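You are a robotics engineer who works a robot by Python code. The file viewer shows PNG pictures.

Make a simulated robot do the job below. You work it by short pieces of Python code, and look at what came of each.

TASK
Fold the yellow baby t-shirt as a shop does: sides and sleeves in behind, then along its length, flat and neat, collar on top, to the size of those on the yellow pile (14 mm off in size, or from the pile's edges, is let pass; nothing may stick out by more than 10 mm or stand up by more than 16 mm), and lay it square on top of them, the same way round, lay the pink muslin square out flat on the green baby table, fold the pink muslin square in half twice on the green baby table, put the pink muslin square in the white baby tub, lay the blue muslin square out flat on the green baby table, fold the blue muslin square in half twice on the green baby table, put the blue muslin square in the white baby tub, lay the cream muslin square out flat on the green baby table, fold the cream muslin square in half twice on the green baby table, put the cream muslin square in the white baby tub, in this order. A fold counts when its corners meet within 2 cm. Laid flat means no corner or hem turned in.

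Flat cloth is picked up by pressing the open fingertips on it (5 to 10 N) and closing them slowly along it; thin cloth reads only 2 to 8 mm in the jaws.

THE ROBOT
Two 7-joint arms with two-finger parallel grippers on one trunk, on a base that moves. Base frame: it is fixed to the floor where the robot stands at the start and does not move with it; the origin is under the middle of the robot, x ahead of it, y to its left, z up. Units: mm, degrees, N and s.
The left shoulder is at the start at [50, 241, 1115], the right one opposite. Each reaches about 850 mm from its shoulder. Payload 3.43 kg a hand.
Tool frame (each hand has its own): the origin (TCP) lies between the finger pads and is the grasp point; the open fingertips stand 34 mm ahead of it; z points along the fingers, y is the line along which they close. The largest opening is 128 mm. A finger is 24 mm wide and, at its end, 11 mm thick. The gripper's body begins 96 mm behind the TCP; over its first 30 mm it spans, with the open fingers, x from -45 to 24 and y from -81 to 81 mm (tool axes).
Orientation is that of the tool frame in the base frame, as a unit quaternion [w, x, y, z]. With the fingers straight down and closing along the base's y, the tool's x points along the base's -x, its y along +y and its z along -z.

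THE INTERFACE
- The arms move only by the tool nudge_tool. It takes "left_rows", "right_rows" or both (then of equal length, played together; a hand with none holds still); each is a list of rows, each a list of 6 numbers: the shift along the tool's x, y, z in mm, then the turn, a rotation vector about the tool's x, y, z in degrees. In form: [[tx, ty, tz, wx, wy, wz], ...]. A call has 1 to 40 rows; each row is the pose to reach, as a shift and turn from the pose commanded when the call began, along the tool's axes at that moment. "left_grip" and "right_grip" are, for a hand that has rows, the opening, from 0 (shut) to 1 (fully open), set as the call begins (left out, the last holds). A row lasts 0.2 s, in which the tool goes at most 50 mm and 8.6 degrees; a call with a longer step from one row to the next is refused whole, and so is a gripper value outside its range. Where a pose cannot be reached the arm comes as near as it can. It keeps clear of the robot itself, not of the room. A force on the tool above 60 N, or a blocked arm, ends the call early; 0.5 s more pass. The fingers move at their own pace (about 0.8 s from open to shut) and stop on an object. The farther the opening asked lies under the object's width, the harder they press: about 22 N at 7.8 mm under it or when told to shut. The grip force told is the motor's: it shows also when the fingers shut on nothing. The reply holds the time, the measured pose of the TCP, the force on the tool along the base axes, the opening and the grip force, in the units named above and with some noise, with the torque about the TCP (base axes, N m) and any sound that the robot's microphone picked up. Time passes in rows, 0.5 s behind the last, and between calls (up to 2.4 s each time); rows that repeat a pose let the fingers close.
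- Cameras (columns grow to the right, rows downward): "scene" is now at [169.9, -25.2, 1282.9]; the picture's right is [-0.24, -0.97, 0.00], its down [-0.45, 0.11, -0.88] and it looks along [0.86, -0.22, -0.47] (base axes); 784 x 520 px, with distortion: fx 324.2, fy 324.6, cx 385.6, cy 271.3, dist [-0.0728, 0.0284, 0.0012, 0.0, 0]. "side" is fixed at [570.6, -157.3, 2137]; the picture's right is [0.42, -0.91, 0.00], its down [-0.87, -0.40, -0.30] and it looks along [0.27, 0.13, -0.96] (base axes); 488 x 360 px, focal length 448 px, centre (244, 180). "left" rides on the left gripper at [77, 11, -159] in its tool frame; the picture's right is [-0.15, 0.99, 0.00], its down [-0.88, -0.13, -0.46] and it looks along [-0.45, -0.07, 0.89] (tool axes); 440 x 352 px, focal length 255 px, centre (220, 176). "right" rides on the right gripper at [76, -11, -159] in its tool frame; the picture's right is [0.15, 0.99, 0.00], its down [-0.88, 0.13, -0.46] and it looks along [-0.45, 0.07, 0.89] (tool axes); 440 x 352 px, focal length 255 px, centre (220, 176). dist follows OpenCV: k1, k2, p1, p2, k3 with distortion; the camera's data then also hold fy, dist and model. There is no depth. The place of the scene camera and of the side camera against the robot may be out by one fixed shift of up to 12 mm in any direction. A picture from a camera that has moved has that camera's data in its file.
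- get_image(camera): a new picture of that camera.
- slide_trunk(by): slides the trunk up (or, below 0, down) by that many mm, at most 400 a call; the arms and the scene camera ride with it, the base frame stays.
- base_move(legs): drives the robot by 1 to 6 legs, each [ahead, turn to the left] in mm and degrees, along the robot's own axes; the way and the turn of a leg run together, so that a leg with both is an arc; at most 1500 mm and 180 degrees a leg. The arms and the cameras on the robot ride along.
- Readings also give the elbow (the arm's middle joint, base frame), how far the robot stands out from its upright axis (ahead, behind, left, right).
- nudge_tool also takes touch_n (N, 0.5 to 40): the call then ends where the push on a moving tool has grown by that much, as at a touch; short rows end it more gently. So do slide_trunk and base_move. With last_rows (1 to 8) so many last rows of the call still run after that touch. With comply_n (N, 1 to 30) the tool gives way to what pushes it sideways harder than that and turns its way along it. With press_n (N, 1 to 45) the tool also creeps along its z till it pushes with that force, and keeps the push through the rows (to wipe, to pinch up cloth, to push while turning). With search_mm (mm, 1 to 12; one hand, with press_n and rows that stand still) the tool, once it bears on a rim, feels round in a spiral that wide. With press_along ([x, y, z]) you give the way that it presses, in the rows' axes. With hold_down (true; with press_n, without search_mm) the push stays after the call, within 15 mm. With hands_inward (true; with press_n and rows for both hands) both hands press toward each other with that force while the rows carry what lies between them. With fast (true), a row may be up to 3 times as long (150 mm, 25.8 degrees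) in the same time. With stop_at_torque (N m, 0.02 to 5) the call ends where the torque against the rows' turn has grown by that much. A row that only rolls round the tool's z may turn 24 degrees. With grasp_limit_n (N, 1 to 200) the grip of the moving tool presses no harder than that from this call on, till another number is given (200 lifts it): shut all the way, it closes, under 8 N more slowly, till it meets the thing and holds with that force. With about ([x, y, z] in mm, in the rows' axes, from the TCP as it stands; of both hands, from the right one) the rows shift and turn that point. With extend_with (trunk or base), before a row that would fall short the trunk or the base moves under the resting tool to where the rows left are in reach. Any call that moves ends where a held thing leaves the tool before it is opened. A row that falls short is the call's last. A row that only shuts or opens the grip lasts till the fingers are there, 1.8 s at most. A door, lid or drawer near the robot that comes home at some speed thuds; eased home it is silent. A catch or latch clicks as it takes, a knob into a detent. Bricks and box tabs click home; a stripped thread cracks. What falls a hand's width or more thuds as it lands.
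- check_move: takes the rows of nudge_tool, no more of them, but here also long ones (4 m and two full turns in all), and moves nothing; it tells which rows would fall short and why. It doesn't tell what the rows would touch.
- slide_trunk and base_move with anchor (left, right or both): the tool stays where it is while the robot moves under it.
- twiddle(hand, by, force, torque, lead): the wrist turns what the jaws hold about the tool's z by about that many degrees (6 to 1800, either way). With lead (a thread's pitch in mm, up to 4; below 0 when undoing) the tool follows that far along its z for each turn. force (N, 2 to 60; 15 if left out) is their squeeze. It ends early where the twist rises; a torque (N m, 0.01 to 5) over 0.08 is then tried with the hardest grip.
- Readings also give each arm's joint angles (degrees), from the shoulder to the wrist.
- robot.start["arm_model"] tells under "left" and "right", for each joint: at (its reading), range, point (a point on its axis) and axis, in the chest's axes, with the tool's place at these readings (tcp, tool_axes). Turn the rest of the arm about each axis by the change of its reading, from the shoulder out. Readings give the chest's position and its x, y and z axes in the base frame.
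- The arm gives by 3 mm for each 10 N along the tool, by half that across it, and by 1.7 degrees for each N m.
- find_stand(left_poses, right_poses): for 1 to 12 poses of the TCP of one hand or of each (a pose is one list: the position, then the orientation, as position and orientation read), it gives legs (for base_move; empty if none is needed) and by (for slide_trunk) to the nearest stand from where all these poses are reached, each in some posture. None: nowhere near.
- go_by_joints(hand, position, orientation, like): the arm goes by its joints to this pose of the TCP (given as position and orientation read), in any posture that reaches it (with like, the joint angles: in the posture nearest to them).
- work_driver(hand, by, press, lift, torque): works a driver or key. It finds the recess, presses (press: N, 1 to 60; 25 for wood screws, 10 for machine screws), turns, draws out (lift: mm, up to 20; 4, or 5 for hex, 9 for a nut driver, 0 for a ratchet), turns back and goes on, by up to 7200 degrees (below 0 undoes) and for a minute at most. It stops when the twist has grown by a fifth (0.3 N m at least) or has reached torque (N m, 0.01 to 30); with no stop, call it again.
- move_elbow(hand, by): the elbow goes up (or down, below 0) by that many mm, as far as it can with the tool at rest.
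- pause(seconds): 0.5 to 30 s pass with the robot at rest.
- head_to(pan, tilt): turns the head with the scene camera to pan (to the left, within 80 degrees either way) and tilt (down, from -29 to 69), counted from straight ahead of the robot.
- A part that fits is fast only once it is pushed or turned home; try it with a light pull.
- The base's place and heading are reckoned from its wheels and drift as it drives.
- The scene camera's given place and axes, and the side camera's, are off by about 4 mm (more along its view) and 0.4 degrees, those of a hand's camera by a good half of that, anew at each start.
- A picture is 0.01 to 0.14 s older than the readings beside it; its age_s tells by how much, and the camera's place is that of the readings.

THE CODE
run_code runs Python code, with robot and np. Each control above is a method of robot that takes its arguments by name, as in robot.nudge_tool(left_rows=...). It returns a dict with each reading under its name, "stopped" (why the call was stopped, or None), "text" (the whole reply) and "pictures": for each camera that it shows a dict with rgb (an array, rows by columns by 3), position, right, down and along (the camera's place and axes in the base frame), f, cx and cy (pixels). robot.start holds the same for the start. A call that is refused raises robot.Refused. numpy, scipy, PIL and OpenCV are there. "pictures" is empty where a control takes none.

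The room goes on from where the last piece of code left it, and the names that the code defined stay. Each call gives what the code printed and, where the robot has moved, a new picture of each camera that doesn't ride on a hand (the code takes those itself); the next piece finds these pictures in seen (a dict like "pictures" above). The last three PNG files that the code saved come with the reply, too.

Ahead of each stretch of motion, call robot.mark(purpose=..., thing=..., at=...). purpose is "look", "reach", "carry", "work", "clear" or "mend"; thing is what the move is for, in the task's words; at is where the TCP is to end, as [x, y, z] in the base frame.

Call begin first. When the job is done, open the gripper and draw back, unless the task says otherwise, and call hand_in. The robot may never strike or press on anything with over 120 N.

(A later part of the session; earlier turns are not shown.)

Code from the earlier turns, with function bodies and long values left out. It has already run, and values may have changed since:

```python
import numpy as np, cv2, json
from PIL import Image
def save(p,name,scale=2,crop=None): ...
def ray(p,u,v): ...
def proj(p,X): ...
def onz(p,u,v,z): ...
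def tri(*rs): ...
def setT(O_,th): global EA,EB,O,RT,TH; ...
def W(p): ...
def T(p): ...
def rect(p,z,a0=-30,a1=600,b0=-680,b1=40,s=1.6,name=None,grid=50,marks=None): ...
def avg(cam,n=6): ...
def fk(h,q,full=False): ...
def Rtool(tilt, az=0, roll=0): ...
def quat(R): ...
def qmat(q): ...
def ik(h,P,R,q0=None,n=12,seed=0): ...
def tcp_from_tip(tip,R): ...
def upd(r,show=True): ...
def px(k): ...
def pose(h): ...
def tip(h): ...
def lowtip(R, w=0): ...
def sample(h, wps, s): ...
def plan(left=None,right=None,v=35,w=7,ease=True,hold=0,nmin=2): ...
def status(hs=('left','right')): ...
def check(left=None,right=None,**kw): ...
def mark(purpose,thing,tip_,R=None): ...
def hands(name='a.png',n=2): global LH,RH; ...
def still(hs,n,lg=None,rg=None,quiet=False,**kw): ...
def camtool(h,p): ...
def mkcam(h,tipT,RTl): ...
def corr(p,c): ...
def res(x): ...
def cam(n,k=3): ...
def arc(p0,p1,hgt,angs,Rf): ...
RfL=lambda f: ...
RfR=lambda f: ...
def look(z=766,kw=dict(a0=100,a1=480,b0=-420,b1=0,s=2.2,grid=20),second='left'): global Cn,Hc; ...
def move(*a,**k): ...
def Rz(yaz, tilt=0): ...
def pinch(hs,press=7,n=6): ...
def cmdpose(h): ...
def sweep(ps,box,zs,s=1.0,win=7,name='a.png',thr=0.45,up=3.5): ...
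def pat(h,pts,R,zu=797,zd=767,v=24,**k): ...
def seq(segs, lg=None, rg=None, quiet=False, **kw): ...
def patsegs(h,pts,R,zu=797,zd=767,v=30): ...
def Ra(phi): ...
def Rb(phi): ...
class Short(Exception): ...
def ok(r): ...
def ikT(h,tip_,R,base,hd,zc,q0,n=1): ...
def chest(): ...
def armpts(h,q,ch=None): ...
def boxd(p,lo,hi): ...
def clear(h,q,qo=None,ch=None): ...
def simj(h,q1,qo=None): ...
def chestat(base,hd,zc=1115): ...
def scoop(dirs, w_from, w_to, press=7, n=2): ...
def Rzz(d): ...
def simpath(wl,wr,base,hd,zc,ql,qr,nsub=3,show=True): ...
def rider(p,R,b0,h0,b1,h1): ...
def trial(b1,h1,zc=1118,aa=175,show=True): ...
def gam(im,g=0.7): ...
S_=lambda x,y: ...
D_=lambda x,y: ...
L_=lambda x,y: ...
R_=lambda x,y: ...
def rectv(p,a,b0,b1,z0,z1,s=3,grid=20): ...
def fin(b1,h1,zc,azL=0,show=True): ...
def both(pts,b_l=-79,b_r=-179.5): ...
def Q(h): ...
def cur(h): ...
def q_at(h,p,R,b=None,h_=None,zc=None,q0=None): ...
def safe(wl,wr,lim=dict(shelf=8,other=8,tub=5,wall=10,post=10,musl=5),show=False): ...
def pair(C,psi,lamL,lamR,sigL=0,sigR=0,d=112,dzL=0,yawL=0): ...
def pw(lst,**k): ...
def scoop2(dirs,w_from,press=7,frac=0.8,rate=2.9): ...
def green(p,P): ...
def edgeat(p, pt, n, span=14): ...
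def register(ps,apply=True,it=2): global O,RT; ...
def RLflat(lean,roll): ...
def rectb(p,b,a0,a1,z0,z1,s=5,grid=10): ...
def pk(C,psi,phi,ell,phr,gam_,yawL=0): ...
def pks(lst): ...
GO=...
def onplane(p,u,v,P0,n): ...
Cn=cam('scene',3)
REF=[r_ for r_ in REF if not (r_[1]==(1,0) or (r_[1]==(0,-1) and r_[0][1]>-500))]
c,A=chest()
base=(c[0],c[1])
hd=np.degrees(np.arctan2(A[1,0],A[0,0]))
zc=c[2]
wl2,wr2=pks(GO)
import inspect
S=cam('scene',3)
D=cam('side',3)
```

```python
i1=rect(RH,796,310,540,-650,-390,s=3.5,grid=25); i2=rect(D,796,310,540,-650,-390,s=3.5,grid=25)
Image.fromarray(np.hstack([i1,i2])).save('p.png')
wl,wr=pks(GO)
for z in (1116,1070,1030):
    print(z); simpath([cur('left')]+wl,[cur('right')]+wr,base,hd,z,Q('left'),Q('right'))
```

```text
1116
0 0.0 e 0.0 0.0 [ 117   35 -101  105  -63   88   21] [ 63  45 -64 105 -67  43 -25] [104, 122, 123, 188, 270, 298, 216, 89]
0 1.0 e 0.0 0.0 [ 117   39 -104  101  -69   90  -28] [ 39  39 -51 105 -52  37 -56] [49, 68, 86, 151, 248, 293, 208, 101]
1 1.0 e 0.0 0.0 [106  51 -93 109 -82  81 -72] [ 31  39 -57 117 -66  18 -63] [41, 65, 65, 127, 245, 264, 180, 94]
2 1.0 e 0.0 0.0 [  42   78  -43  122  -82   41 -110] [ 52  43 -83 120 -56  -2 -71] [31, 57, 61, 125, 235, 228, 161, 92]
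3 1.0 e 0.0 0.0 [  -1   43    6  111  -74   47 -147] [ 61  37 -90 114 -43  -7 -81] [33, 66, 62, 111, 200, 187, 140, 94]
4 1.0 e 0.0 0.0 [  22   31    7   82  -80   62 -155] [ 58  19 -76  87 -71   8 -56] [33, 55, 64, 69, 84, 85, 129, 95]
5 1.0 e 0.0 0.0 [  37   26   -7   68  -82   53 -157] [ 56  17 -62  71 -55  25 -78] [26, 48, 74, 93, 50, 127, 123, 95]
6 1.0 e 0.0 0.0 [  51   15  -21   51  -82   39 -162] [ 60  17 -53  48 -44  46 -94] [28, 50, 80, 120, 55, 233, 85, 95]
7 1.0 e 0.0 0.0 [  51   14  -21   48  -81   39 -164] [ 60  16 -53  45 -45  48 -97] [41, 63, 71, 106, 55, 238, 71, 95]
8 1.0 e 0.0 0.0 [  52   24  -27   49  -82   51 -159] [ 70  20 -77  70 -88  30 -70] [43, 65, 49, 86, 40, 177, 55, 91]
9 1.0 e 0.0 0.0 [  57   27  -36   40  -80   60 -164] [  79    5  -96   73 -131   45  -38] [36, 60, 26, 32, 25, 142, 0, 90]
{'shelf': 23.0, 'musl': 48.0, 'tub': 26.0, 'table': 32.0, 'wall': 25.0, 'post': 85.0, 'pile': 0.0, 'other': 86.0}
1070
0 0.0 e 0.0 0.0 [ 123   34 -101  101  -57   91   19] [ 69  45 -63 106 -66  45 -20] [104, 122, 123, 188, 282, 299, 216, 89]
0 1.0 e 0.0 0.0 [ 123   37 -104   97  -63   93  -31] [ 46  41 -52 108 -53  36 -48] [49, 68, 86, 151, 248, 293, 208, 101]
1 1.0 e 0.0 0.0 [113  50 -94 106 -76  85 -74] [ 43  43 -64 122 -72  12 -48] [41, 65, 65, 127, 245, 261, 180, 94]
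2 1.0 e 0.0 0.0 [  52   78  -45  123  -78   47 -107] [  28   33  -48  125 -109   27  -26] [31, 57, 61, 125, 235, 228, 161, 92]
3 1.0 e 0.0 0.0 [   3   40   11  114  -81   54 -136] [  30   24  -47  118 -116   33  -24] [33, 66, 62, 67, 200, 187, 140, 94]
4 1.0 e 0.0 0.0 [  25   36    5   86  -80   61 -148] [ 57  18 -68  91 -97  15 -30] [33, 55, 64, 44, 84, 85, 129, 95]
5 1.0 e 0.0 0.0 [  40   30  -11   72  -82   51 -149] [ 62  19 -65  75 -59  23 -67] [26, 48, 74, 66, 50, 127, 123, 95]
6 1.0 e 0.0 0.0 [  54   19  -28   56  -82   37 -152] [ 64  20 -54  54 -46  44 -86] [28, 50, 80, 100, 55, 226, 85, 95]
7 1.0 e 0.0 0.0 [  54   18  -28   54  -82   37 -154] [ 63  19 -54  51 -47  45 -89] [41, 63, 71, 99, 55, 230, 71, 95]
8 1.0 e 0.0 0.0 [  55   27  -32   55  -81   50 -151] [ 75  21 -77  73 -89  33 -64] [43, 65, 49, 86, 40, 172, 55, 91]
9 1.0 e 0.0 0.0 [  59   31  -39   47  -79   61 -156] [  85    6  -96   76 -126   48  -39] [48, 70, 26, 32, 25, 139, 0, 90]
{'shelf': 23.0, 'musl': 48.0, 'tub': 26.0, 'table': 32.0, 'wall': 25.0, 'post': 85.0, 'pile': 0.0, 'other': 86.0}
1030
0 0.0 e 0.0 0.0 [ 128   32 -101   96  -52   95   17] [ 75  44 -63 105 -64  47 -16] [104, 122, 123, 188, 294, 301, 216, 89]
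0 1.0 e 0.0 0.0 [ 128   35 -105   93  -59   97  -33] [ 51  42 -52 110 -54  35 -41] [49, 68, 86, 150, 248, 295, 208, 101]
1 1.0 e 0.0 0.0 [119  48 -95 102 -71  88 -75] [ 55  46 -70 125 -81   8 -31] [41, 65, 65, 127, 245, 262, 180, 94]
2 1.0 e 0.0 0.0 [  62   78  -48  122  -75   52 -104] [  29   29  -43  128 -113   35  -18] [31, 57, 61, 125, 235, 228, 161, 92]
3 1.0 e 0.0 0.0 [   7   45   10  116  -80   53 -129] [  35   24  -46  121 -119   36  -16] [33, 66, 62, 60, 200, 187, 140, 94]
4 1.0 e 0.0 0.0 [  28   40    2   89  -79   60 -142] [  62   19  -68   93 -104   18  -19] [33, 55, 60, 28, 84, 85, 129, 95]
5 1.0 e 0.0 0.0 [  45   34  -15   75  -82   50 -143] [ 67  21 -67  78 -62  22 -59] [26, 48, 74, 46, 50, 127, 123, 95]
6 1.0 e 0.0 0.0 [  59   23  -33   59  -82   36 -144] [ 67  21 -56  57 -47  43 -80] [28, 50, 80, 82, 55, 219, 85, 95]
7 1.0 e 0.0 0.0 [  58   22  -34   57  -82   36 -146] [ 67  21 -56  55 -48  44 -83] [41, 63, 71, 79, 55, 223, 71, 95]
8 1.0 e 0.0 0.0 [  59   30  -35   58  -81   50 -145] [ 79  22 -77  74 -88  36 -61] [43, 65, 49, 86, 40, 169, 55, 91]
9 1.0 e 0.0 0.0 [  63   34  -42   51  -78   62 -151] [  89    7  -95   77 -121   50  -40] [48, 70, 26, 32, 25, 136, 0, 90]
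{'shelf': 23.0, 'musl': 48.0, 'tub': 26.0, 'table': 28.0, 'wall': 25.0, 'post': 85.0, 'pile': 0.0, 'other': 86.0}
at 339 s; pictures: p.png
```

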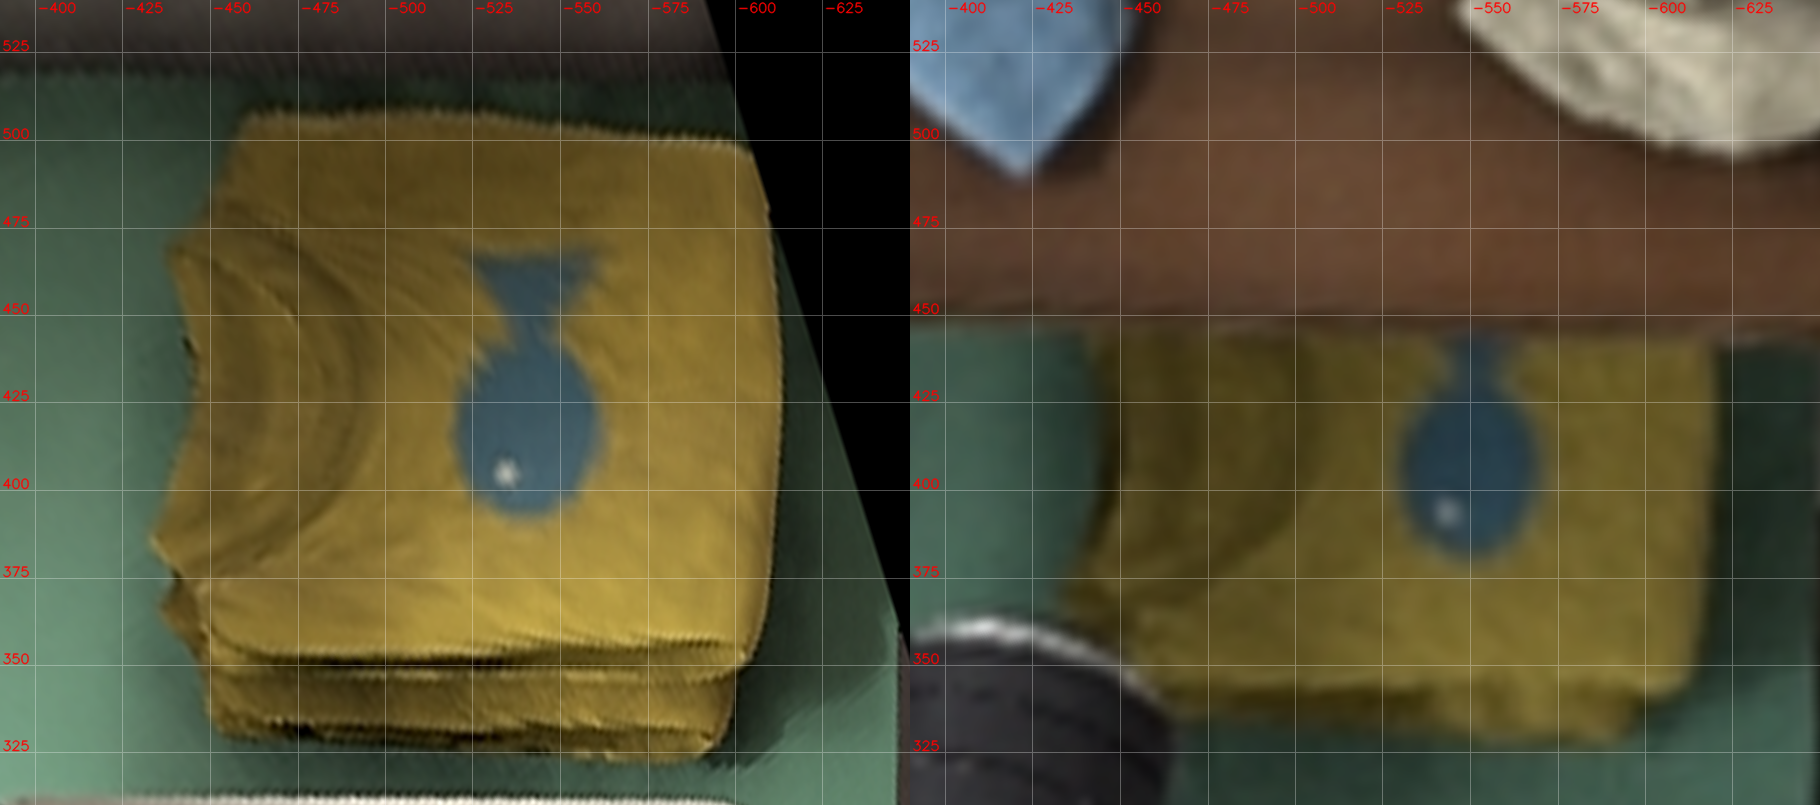

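```python
check(wl,wr,v=45,w=8)
print(robot.start['arm_model']['left'])
```

```text
40 rows: every row is in reach
{'at': [158.98, 9.48, -138.05, 58.77, -22.04, 109.61, -149.36], 'range': [[-66.0, 170.0], [-23.0, 147.0], [-147.0, 147.0], [2.0, 144.0], [-164.0, 164.0], [-115.0, 115.0], [-172.0, 172.0]], 'point': [[50.0, 176.8, 0.0], [50.0, 241.2, 0.0], [82.9, 256.5, 85.6], [174.4, 279.0, 282.1], [250.6, 242.8, 331.9], [416.1, 145.2, 400.7], [416.1, 145.1, 345.7]], 'axis': [[0.0, -1.0, 0.0], [-0.9334, 0.0, 0.3587], [-0.3538, -0.1647, -0.9207], [0.5801, 0.7335, -0.3542], [-0.8108, 0.4784, -0.3371], [0.5085, 0.8611, -0.001], [-0.0008, 0.0017, 1.0]], 'slides': [False, False, False, False, False, False, False], 'tcp': [416.3, 144.8, 164.7], 'tool_axes': [[-1.0, -0.0014, -0.0008], [-0.0014, 1.0, -0.0017], [0.0008, -0.0017, -1.0]]}
at 339 s; pictures: scene, side
```

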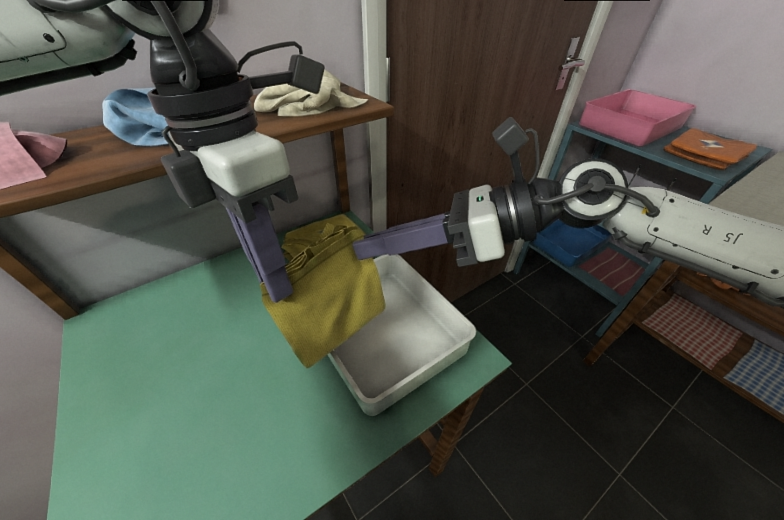

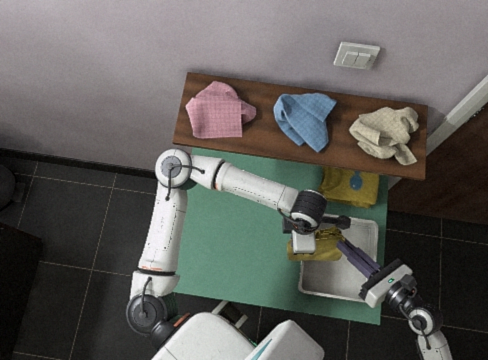

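```python
wl,wr=pks(GO[:4])
safe(wl,wr)
mark('carry','yellow baby t-shirt',*pks(GO)[0][-1])
r=move(wl,wr,v=30,w=6)
print(clear('left',Q('left')),clear('right',Q('right')),chest()[0])
hands('h.png')
```

```text
{'shelf': 23.0, 'musl': 50.0, 'tub': 61.0, 'table': 107.0, 'wall': 200.0, 'post': 187.0, 'pile': 140.0, 'other': 86.0}
["left joints allow a turn about the tool's z of: [20.0, -360.0]", "right joints allow a turn about the tool's z of: [360.0, -150.0]"]
left tip [ 319.9 -349.6  928.2] z [0.09, -0.99, -0.14] w 6.4 gf 11.2 F [-1.9  0.2 -1.5] q [2.0, 68.0, -16.0, 110.0, -36.0, 26.0, -172.0] el [129. 164. 996.]
right tip [ 205.1 -362.   927.8] z [0.79, 0.61, -0.07] w 3.6 gf 22.1 F [-0.6 -0.5  1.5] q [64.0, 36.0, -93.0, 114.0, -57.0, -9.0, -65.0] el [-228. -725. 1000.]
{'shelf': 32.0, 'musl': 65.0, 'tub': 94.0, 'table': 118.0, 'wall': 199.0, 'post': 186.0, 'pile': 140.0, 'other': 94.0} {'shelf': 170.0, 'musl': 203.0, 'tub': 61.0, 'table': 126.0, 'wall': 337.0, 'post': 451.0, 'pile': 183.0, 'other': 94.0} [-229.8 -226.9 1117.1]
at 346 s; pictures: scene, side, h.png
```

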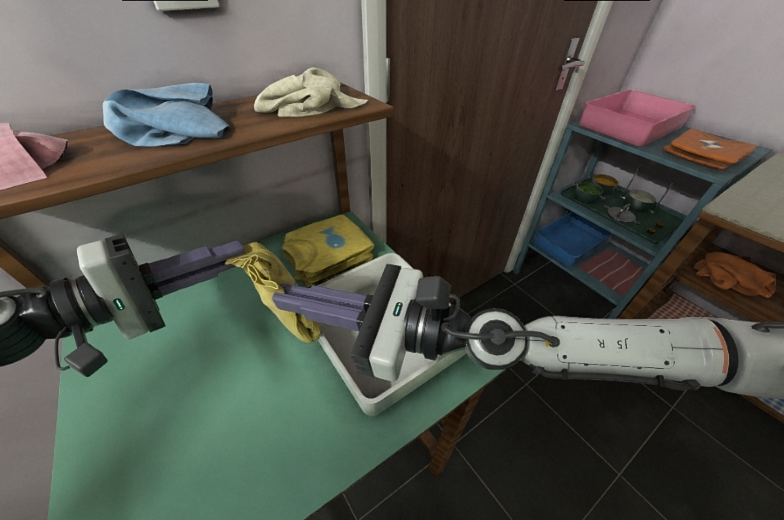

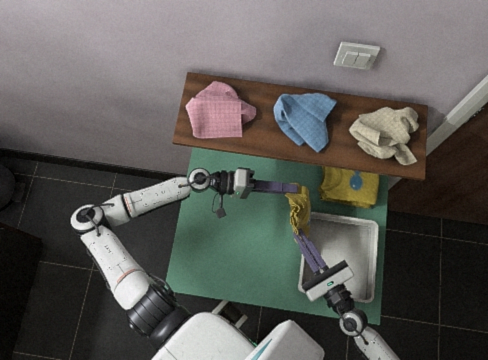

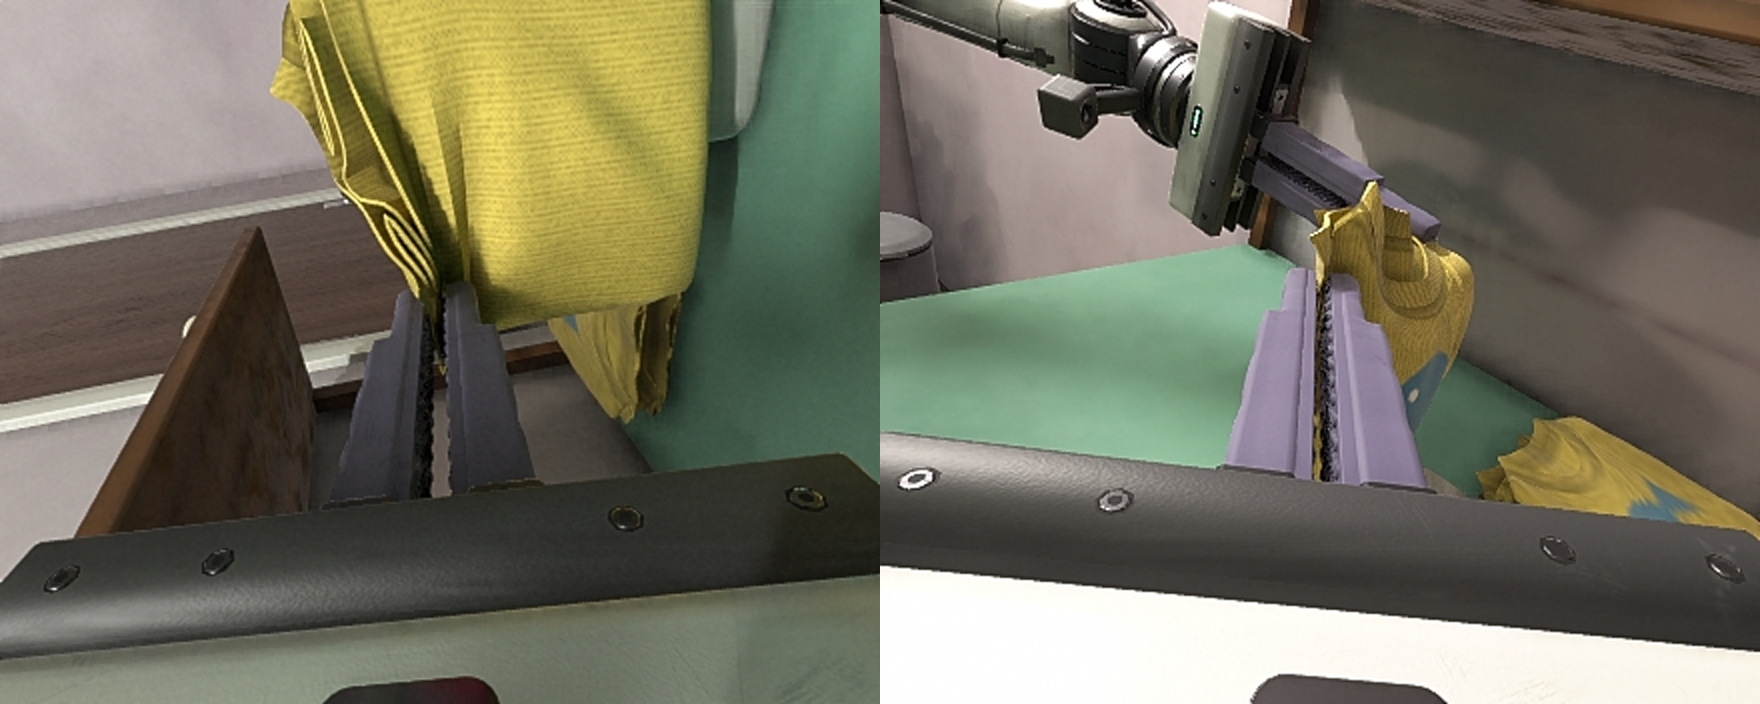

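```python
S=cam('scene',4)
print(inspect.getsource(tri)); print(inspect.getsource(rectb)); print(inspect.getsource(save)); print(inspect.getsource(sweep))
save(S,'s.png',6,(200,190,400,360))
rectb(LH,-375,170,370,770,970,name='l.png')
rect(S,798,310,540,-650,-390,s=3.5,grid=25,name='p.png');
```

```text
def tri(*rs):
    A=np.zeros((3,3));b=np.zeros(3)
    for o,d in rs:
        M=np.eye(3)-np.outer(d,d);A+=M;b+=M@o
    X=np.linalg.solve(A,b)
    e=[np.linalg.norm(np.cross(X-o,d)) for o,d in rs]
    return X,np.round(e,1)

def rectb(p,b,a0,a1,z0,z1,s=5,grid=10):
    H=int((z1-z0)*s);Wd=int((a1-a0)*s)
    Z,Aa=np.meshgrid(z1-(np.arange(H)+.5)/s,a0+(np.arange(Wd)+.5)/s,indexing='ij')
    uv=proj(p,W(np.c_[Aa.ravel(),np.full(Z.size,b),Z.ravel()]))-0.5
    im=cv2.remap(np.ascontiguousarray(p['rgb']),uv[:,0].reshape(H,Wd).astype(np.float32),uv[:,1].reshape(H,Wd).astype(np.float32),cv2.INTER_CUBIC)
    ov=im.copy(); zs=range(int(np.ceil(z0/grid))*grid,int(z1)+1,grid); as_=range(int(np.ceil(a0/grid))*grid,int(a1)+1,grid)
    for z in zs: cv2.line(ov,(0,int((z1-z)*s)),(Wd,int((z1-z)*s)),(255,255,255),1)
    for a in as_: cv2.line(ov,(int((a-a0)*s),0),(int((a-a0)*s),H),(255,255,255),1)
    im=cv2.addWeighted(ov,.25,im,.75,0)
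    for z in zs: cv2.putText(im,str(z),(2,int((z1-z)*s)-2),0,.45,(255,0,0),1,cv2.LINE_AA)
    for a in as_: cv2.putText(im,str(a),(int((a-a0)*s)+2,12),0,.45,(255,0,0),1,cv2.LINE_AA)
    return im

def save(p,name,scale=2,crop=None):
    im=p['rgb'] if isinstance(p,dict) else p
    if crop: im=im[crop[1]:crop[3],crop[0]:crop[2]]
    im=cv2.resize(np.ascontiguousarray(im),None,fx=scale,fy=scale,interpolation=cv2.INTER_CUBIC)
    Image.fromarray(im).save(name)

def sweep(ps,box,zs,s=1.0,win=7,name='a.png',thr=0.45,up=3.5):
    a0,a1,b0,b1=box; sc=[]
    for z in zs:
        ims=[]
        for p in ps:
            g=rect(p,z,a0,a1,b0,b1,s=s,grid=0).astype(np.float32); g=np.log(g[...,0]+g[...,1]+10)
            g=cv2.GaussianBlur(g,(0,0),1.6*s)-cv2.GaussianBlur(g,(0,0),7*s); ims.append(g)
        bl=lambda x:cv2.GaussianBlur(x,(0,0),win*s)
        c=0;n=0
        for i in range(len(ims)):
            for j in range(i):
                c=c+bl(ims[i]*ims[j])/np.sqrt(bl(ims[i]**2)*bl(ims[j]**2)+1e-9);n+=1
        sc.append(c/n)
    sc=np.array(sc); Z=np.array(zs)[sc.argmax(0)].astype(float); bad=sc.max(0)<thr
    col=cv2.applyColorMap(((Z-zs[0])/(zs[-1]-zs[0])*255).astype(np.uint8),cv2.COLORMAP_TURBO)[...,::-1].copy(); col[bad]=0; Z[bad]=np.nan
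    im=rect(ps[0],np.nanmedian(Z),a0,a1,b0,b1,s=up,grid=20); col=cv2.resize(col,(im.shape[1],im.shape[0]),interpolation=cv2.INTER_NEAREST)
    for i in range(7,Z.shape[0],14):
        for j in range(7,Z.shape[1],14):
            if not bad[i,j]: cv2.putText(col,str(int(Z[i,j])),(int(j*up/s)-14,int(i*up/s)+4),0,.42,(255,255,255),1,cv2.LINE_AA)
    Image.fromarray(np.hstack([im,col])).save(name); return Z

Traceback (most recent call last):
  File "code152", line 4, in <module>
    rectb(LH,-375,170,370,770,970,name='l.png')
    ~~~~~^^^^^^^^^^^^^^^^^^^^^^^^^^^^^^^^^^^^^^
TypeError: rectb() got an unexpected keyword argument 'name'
at 346 s; pictures: s.png
```

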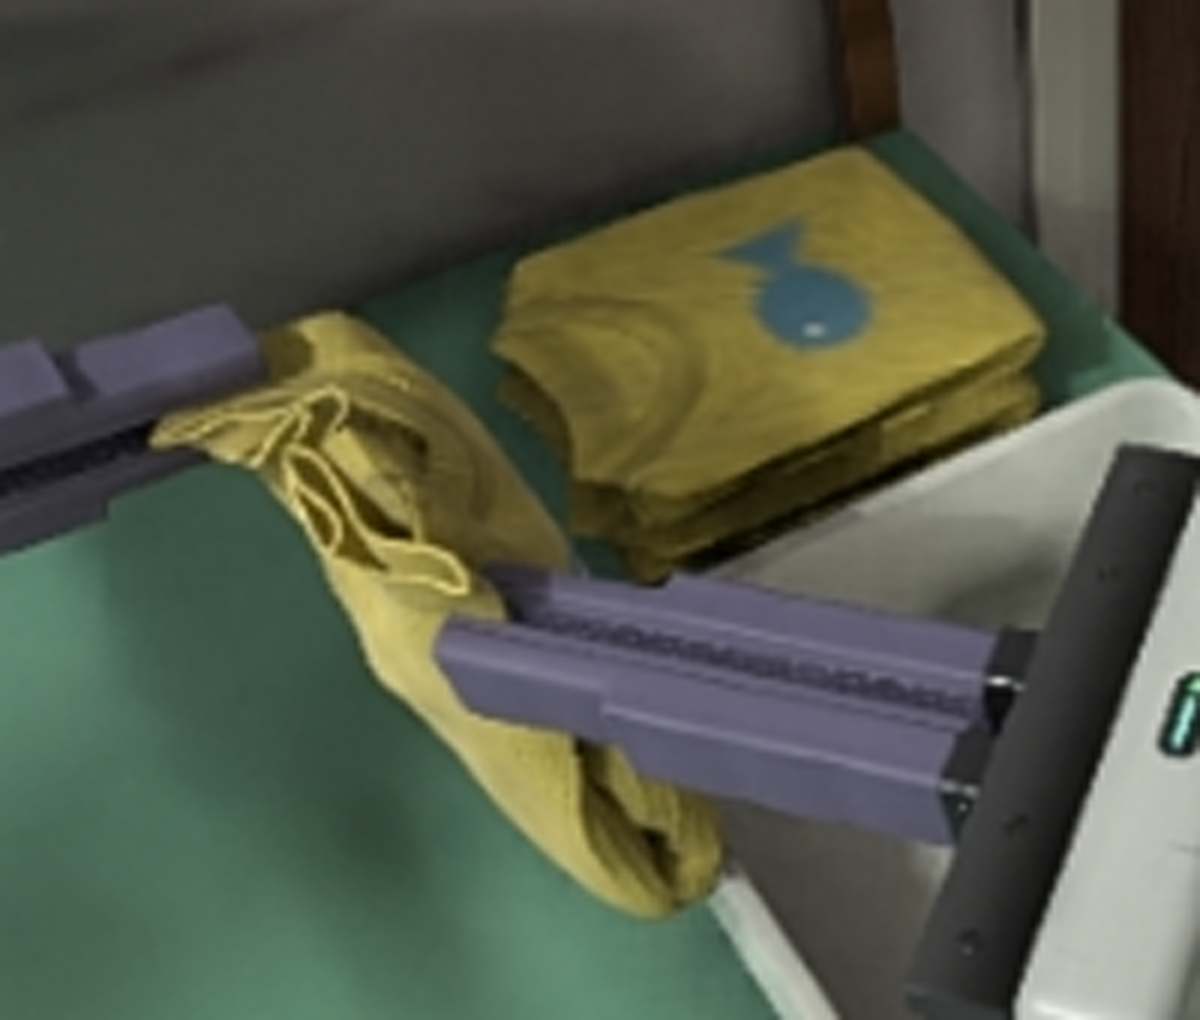

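```python
Image.fromarray(np.hstack([rectb(LH,-380,170,370,770,970,s=4,grid=20),rectb(LH,-440,330,530,740,940,s=4,grid=20)])).save('l.png')
i1=rect(S,798,310,540,-650,-390,s=3.5,grid=25); i2=rect(RH,798,310,540,-650,-390,s=3.5,grid=25)
Image.fromarray(np.hstack([i1,i2])).save('p.png')
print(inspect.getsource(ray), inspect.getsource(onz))
```

```text
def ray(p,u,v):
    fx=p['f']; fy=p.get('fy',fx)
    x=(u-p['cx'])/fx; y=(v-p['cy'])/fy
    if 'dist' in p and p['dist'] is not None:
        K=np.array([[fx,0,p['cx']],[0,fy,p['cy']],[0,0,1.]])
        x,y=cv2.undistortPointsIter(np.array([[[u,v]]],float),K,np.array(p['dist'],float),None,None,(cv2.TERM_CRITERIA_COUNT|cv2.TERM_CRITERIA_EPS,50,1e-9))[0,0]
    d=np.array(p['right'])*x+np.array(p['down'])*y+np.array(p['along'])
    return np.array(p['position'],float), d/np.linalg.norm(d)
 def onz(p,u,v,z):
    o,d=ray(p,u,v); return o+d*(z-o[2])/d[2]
at 346 s; pictures: l.png, p.png
```

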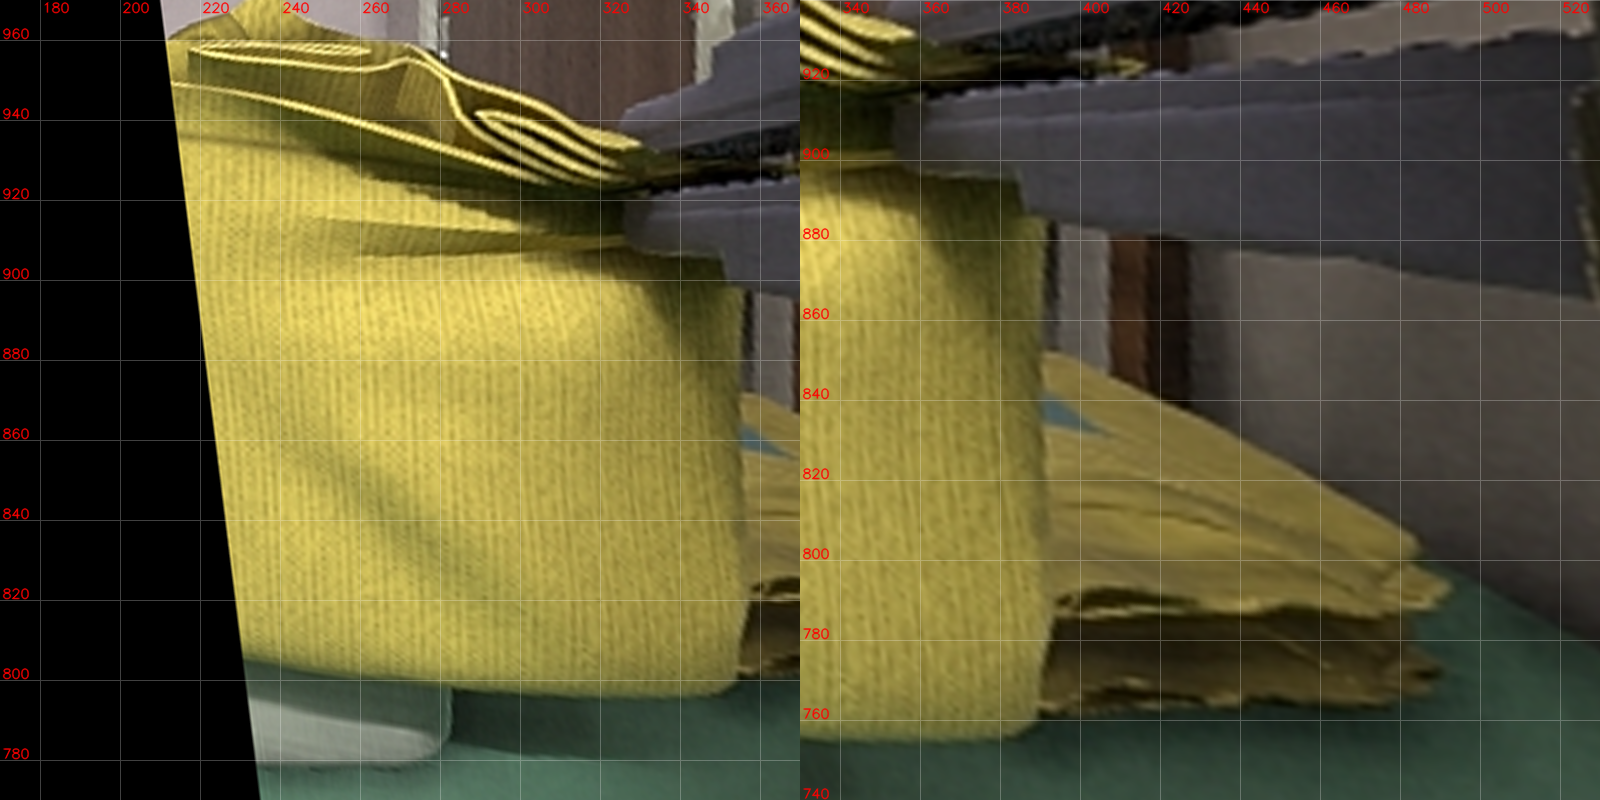

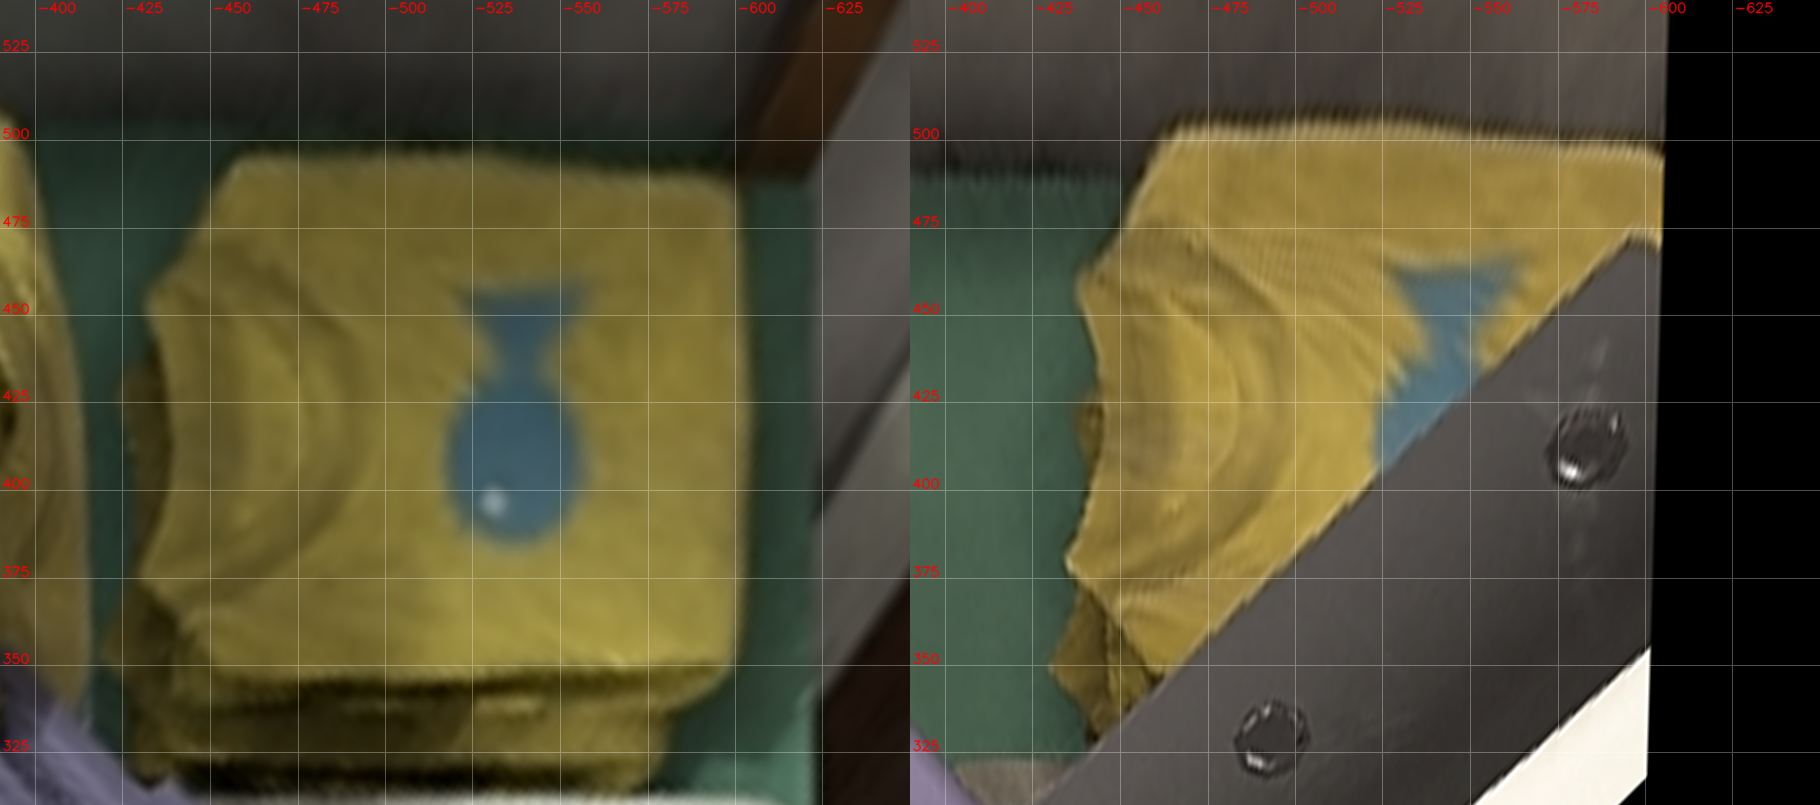

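```python
G2=[((385,-368,938),-180,90,84,98,126,8),((417,-400,946),-180,90,86,98,125,10)]
wl,wr=pks(G2)
safe(wl,wr,show=True); check(wl,wr,v=30,w=6)
```

```text
0 0.0 e 0.0 0.0 [  -2   56   -4  110  -58   35 -156] [ 60  37 -89 114 -44  -6 -80] [32, 65, 61, 118, 199, 186, 140, 94]
0 1.0 e 0.0 0.0 [  22   32    8   83  -80   63 -154] [ 62  19 -81  88 -70   4 -53] [25, 47, 72, 72, 84, 83, 139, 95]
1 1.0 e 0.0 0.0 [  29   29    4   75  -81   60 -157] [ 59  15 -71  79 -63  14 -65] [23, 45, 80, 79, 56, 78, 135, 95]
{'shelf': 23.0, 'musl': 45.0, 'tub': 61.0, 'table': 68.0, 'wall': 56.0, 'post': 78.0, 'pile': 135.0, 'other': 94.0}
8 rows: every row is in reach
at 346 s; pictures: scene, side
```

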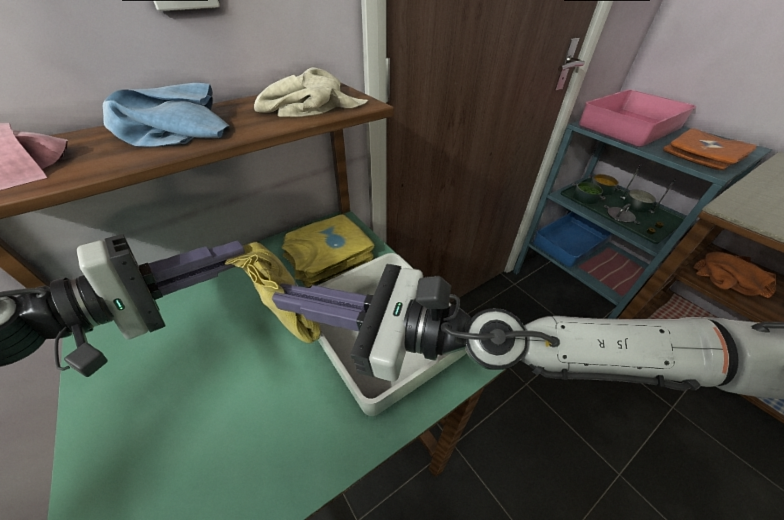

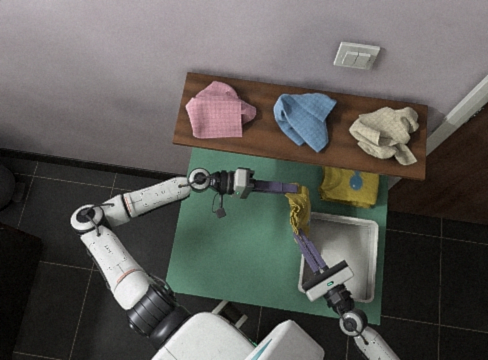

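```python
r=move(wl,wr,v=28,w=6)
print(clear('left',Q('left')),clear('right',Q('right')),chest()[0])
hands('h.png'); S=cam('scene',4); save(S,'s.png',5,(200,170,420,340))
```

```text
["left joints allow a turn about the tool's z of: [10.0, -360.0]", "right joints allow a turn about the tool's z of: [350.0, -110.0]"]
left tip [ 474.3 -388.4  945.2] z [0.18, -0.98, -0.07] w 6.4 gf 12.2 F [-2.3  1.1 -0.5] q [32.0, 46.0, -21.0, 76.0, -53.0, 43.0, -165.0] el [182.  49. 940.]
right tip [ 359.9 -400.8  945.6] z [0.82, 0.57, -0.08] w 3.6 gf 22.2 F [-0.1 -0.9  1.3] q [60.0, 16.0, -74.0, 79.0, -58.0, 12.0, -69.0] el [-143. -660.  971.]
{'shelf': 24.0, 'musl': 46.0, 'tub': 198.0, 'table': 125.0, 'wall': 57.0, 'post': 80.0, 'pile': 134.0, 'other': 95.0} {'shelf': 84.0, 'musl': 111.0, 'tub': 79.0, 'table': 144.0, 'wall': 184.0, 'post': 383.0, 'pile': 139.0, 'other': 95.0} [-229.8 -227.  1115.5]
at 349 s; pictures: scene, side, h.png, s.png
```

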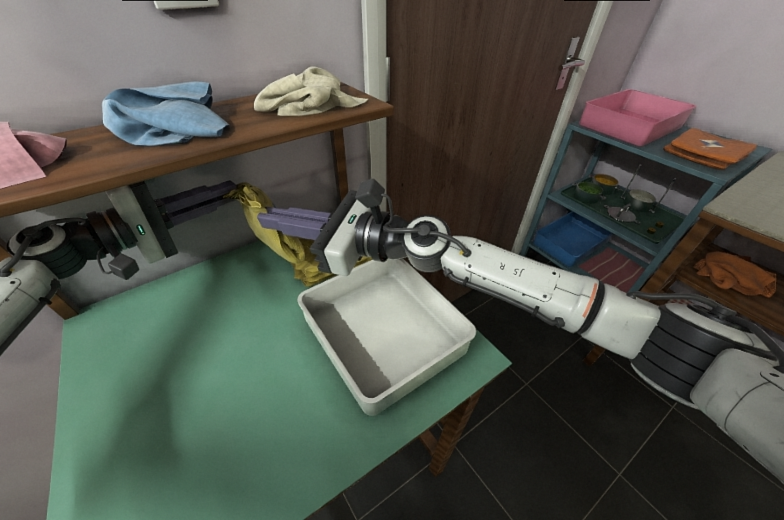

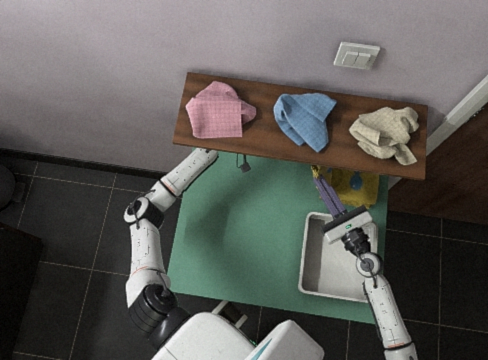

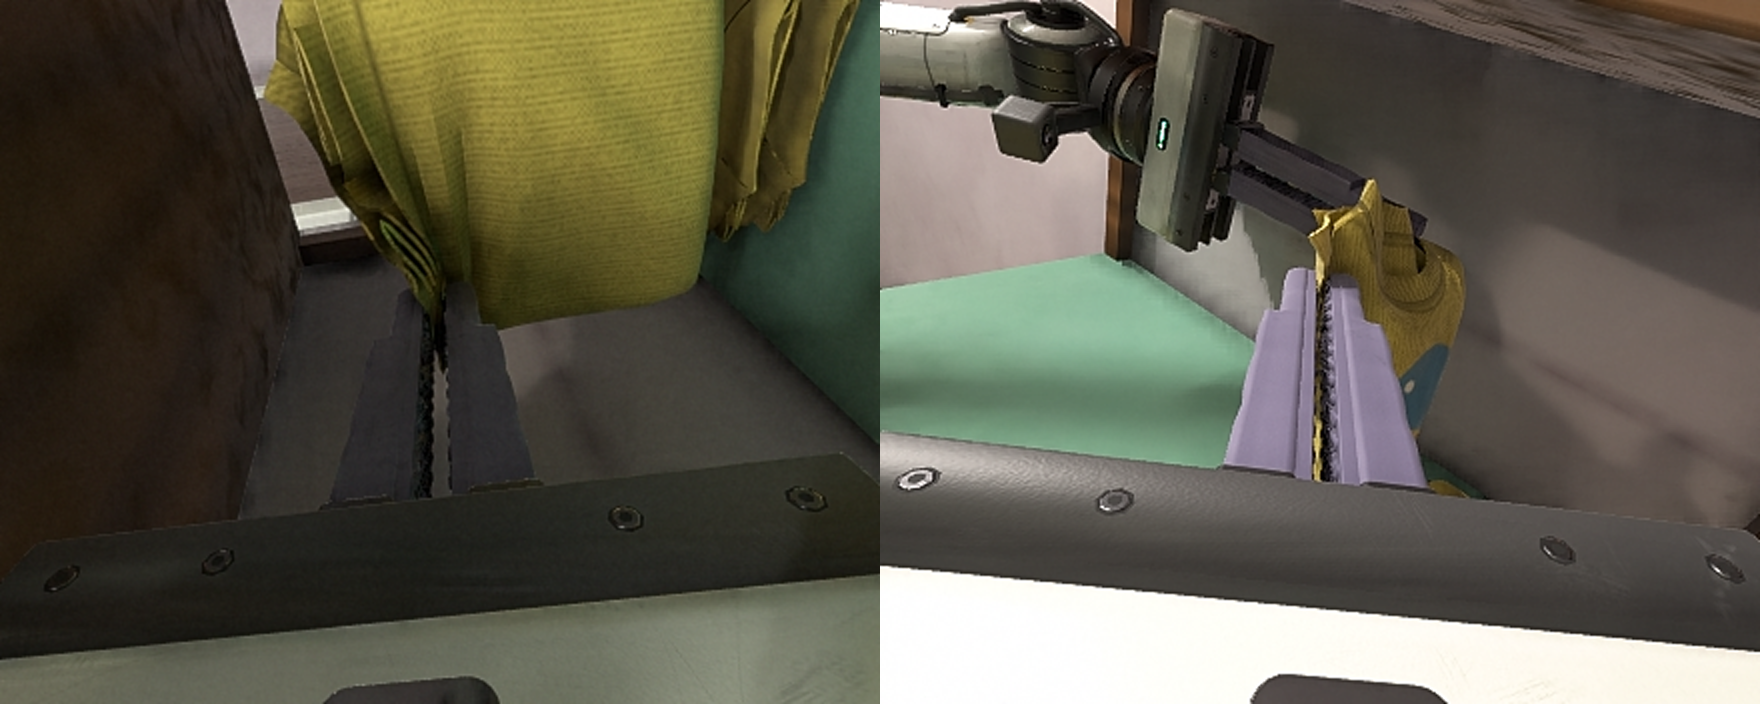

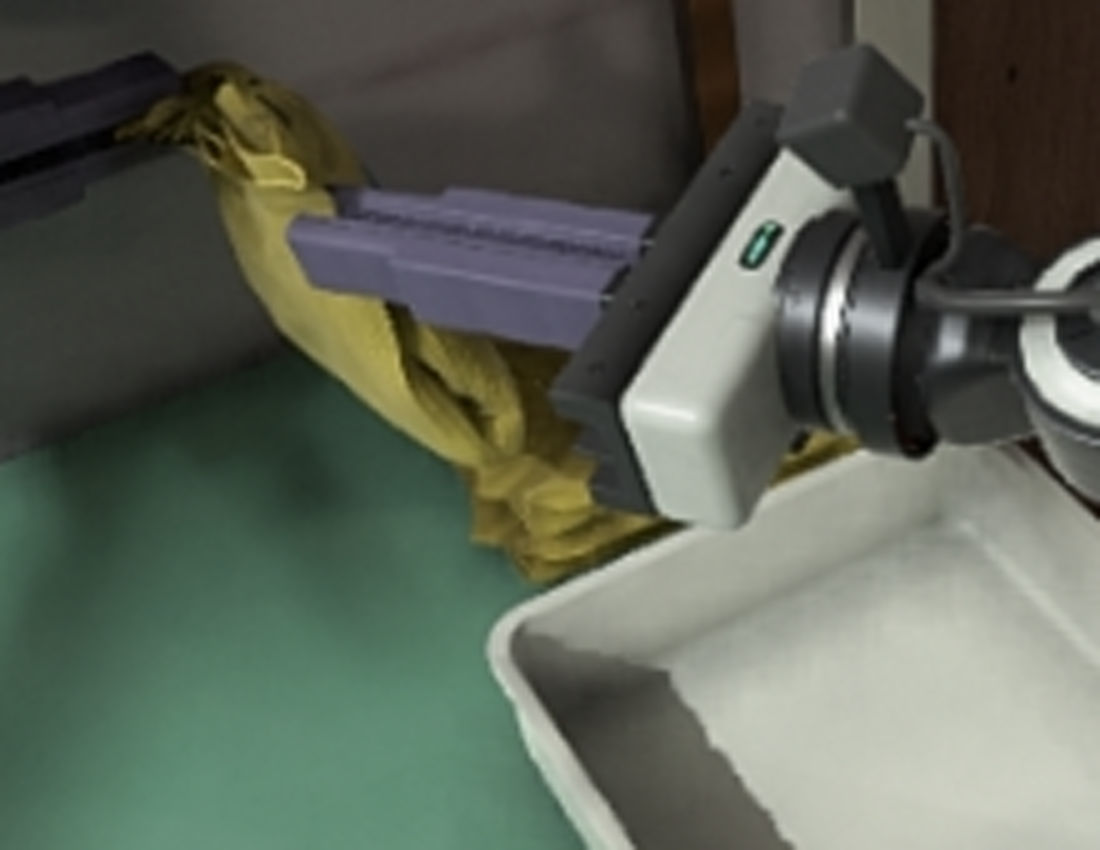

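```python
X,e=tri(ray(LH,697/2,285/2),ray(S,258.5,239)); print('far bottom',T(X),e)
for z in (810,815,820): print(z,'near bottom',T(onz(S,298,264,z)), 'far bottom', T(onz(S,258.5,239,z)), T(onz(LH,697/2,285/2,z)))
Image.fromarray(np.hstack([rectb(LH,-415,330,530,760,960,s=4,grid=20),rectb(LH,-450,330,530,760,960,s=4,grid=20)])).save('l.png')
Image.fromarray(np.hstack([rectv(S,345,-500,-340,760,990),rectv(RH,500,-500,-340,760,990)])).save('v.png')
```

```text
far bottom [ 487.6 -396.8  824.7] [7.8 7.8]
810 near bottom [ 373.5 -436.3  810. ] far bottom [ 494.4 -397.5  810. ] [ 515.3 -431.6  810. ]
815 near bottom [ 368.1 -435.   815. ] far bottom [ 487.6 -396.6  815. ] [ 509.8 -423.6  815. ]
820 near bottom [ 362.7 -433.6  820. ] far bottom [ 480.8 -395.7  820. ] [ 504.3 -415.5  820. ]
at 349 s; pictures: l.png, v.png
```

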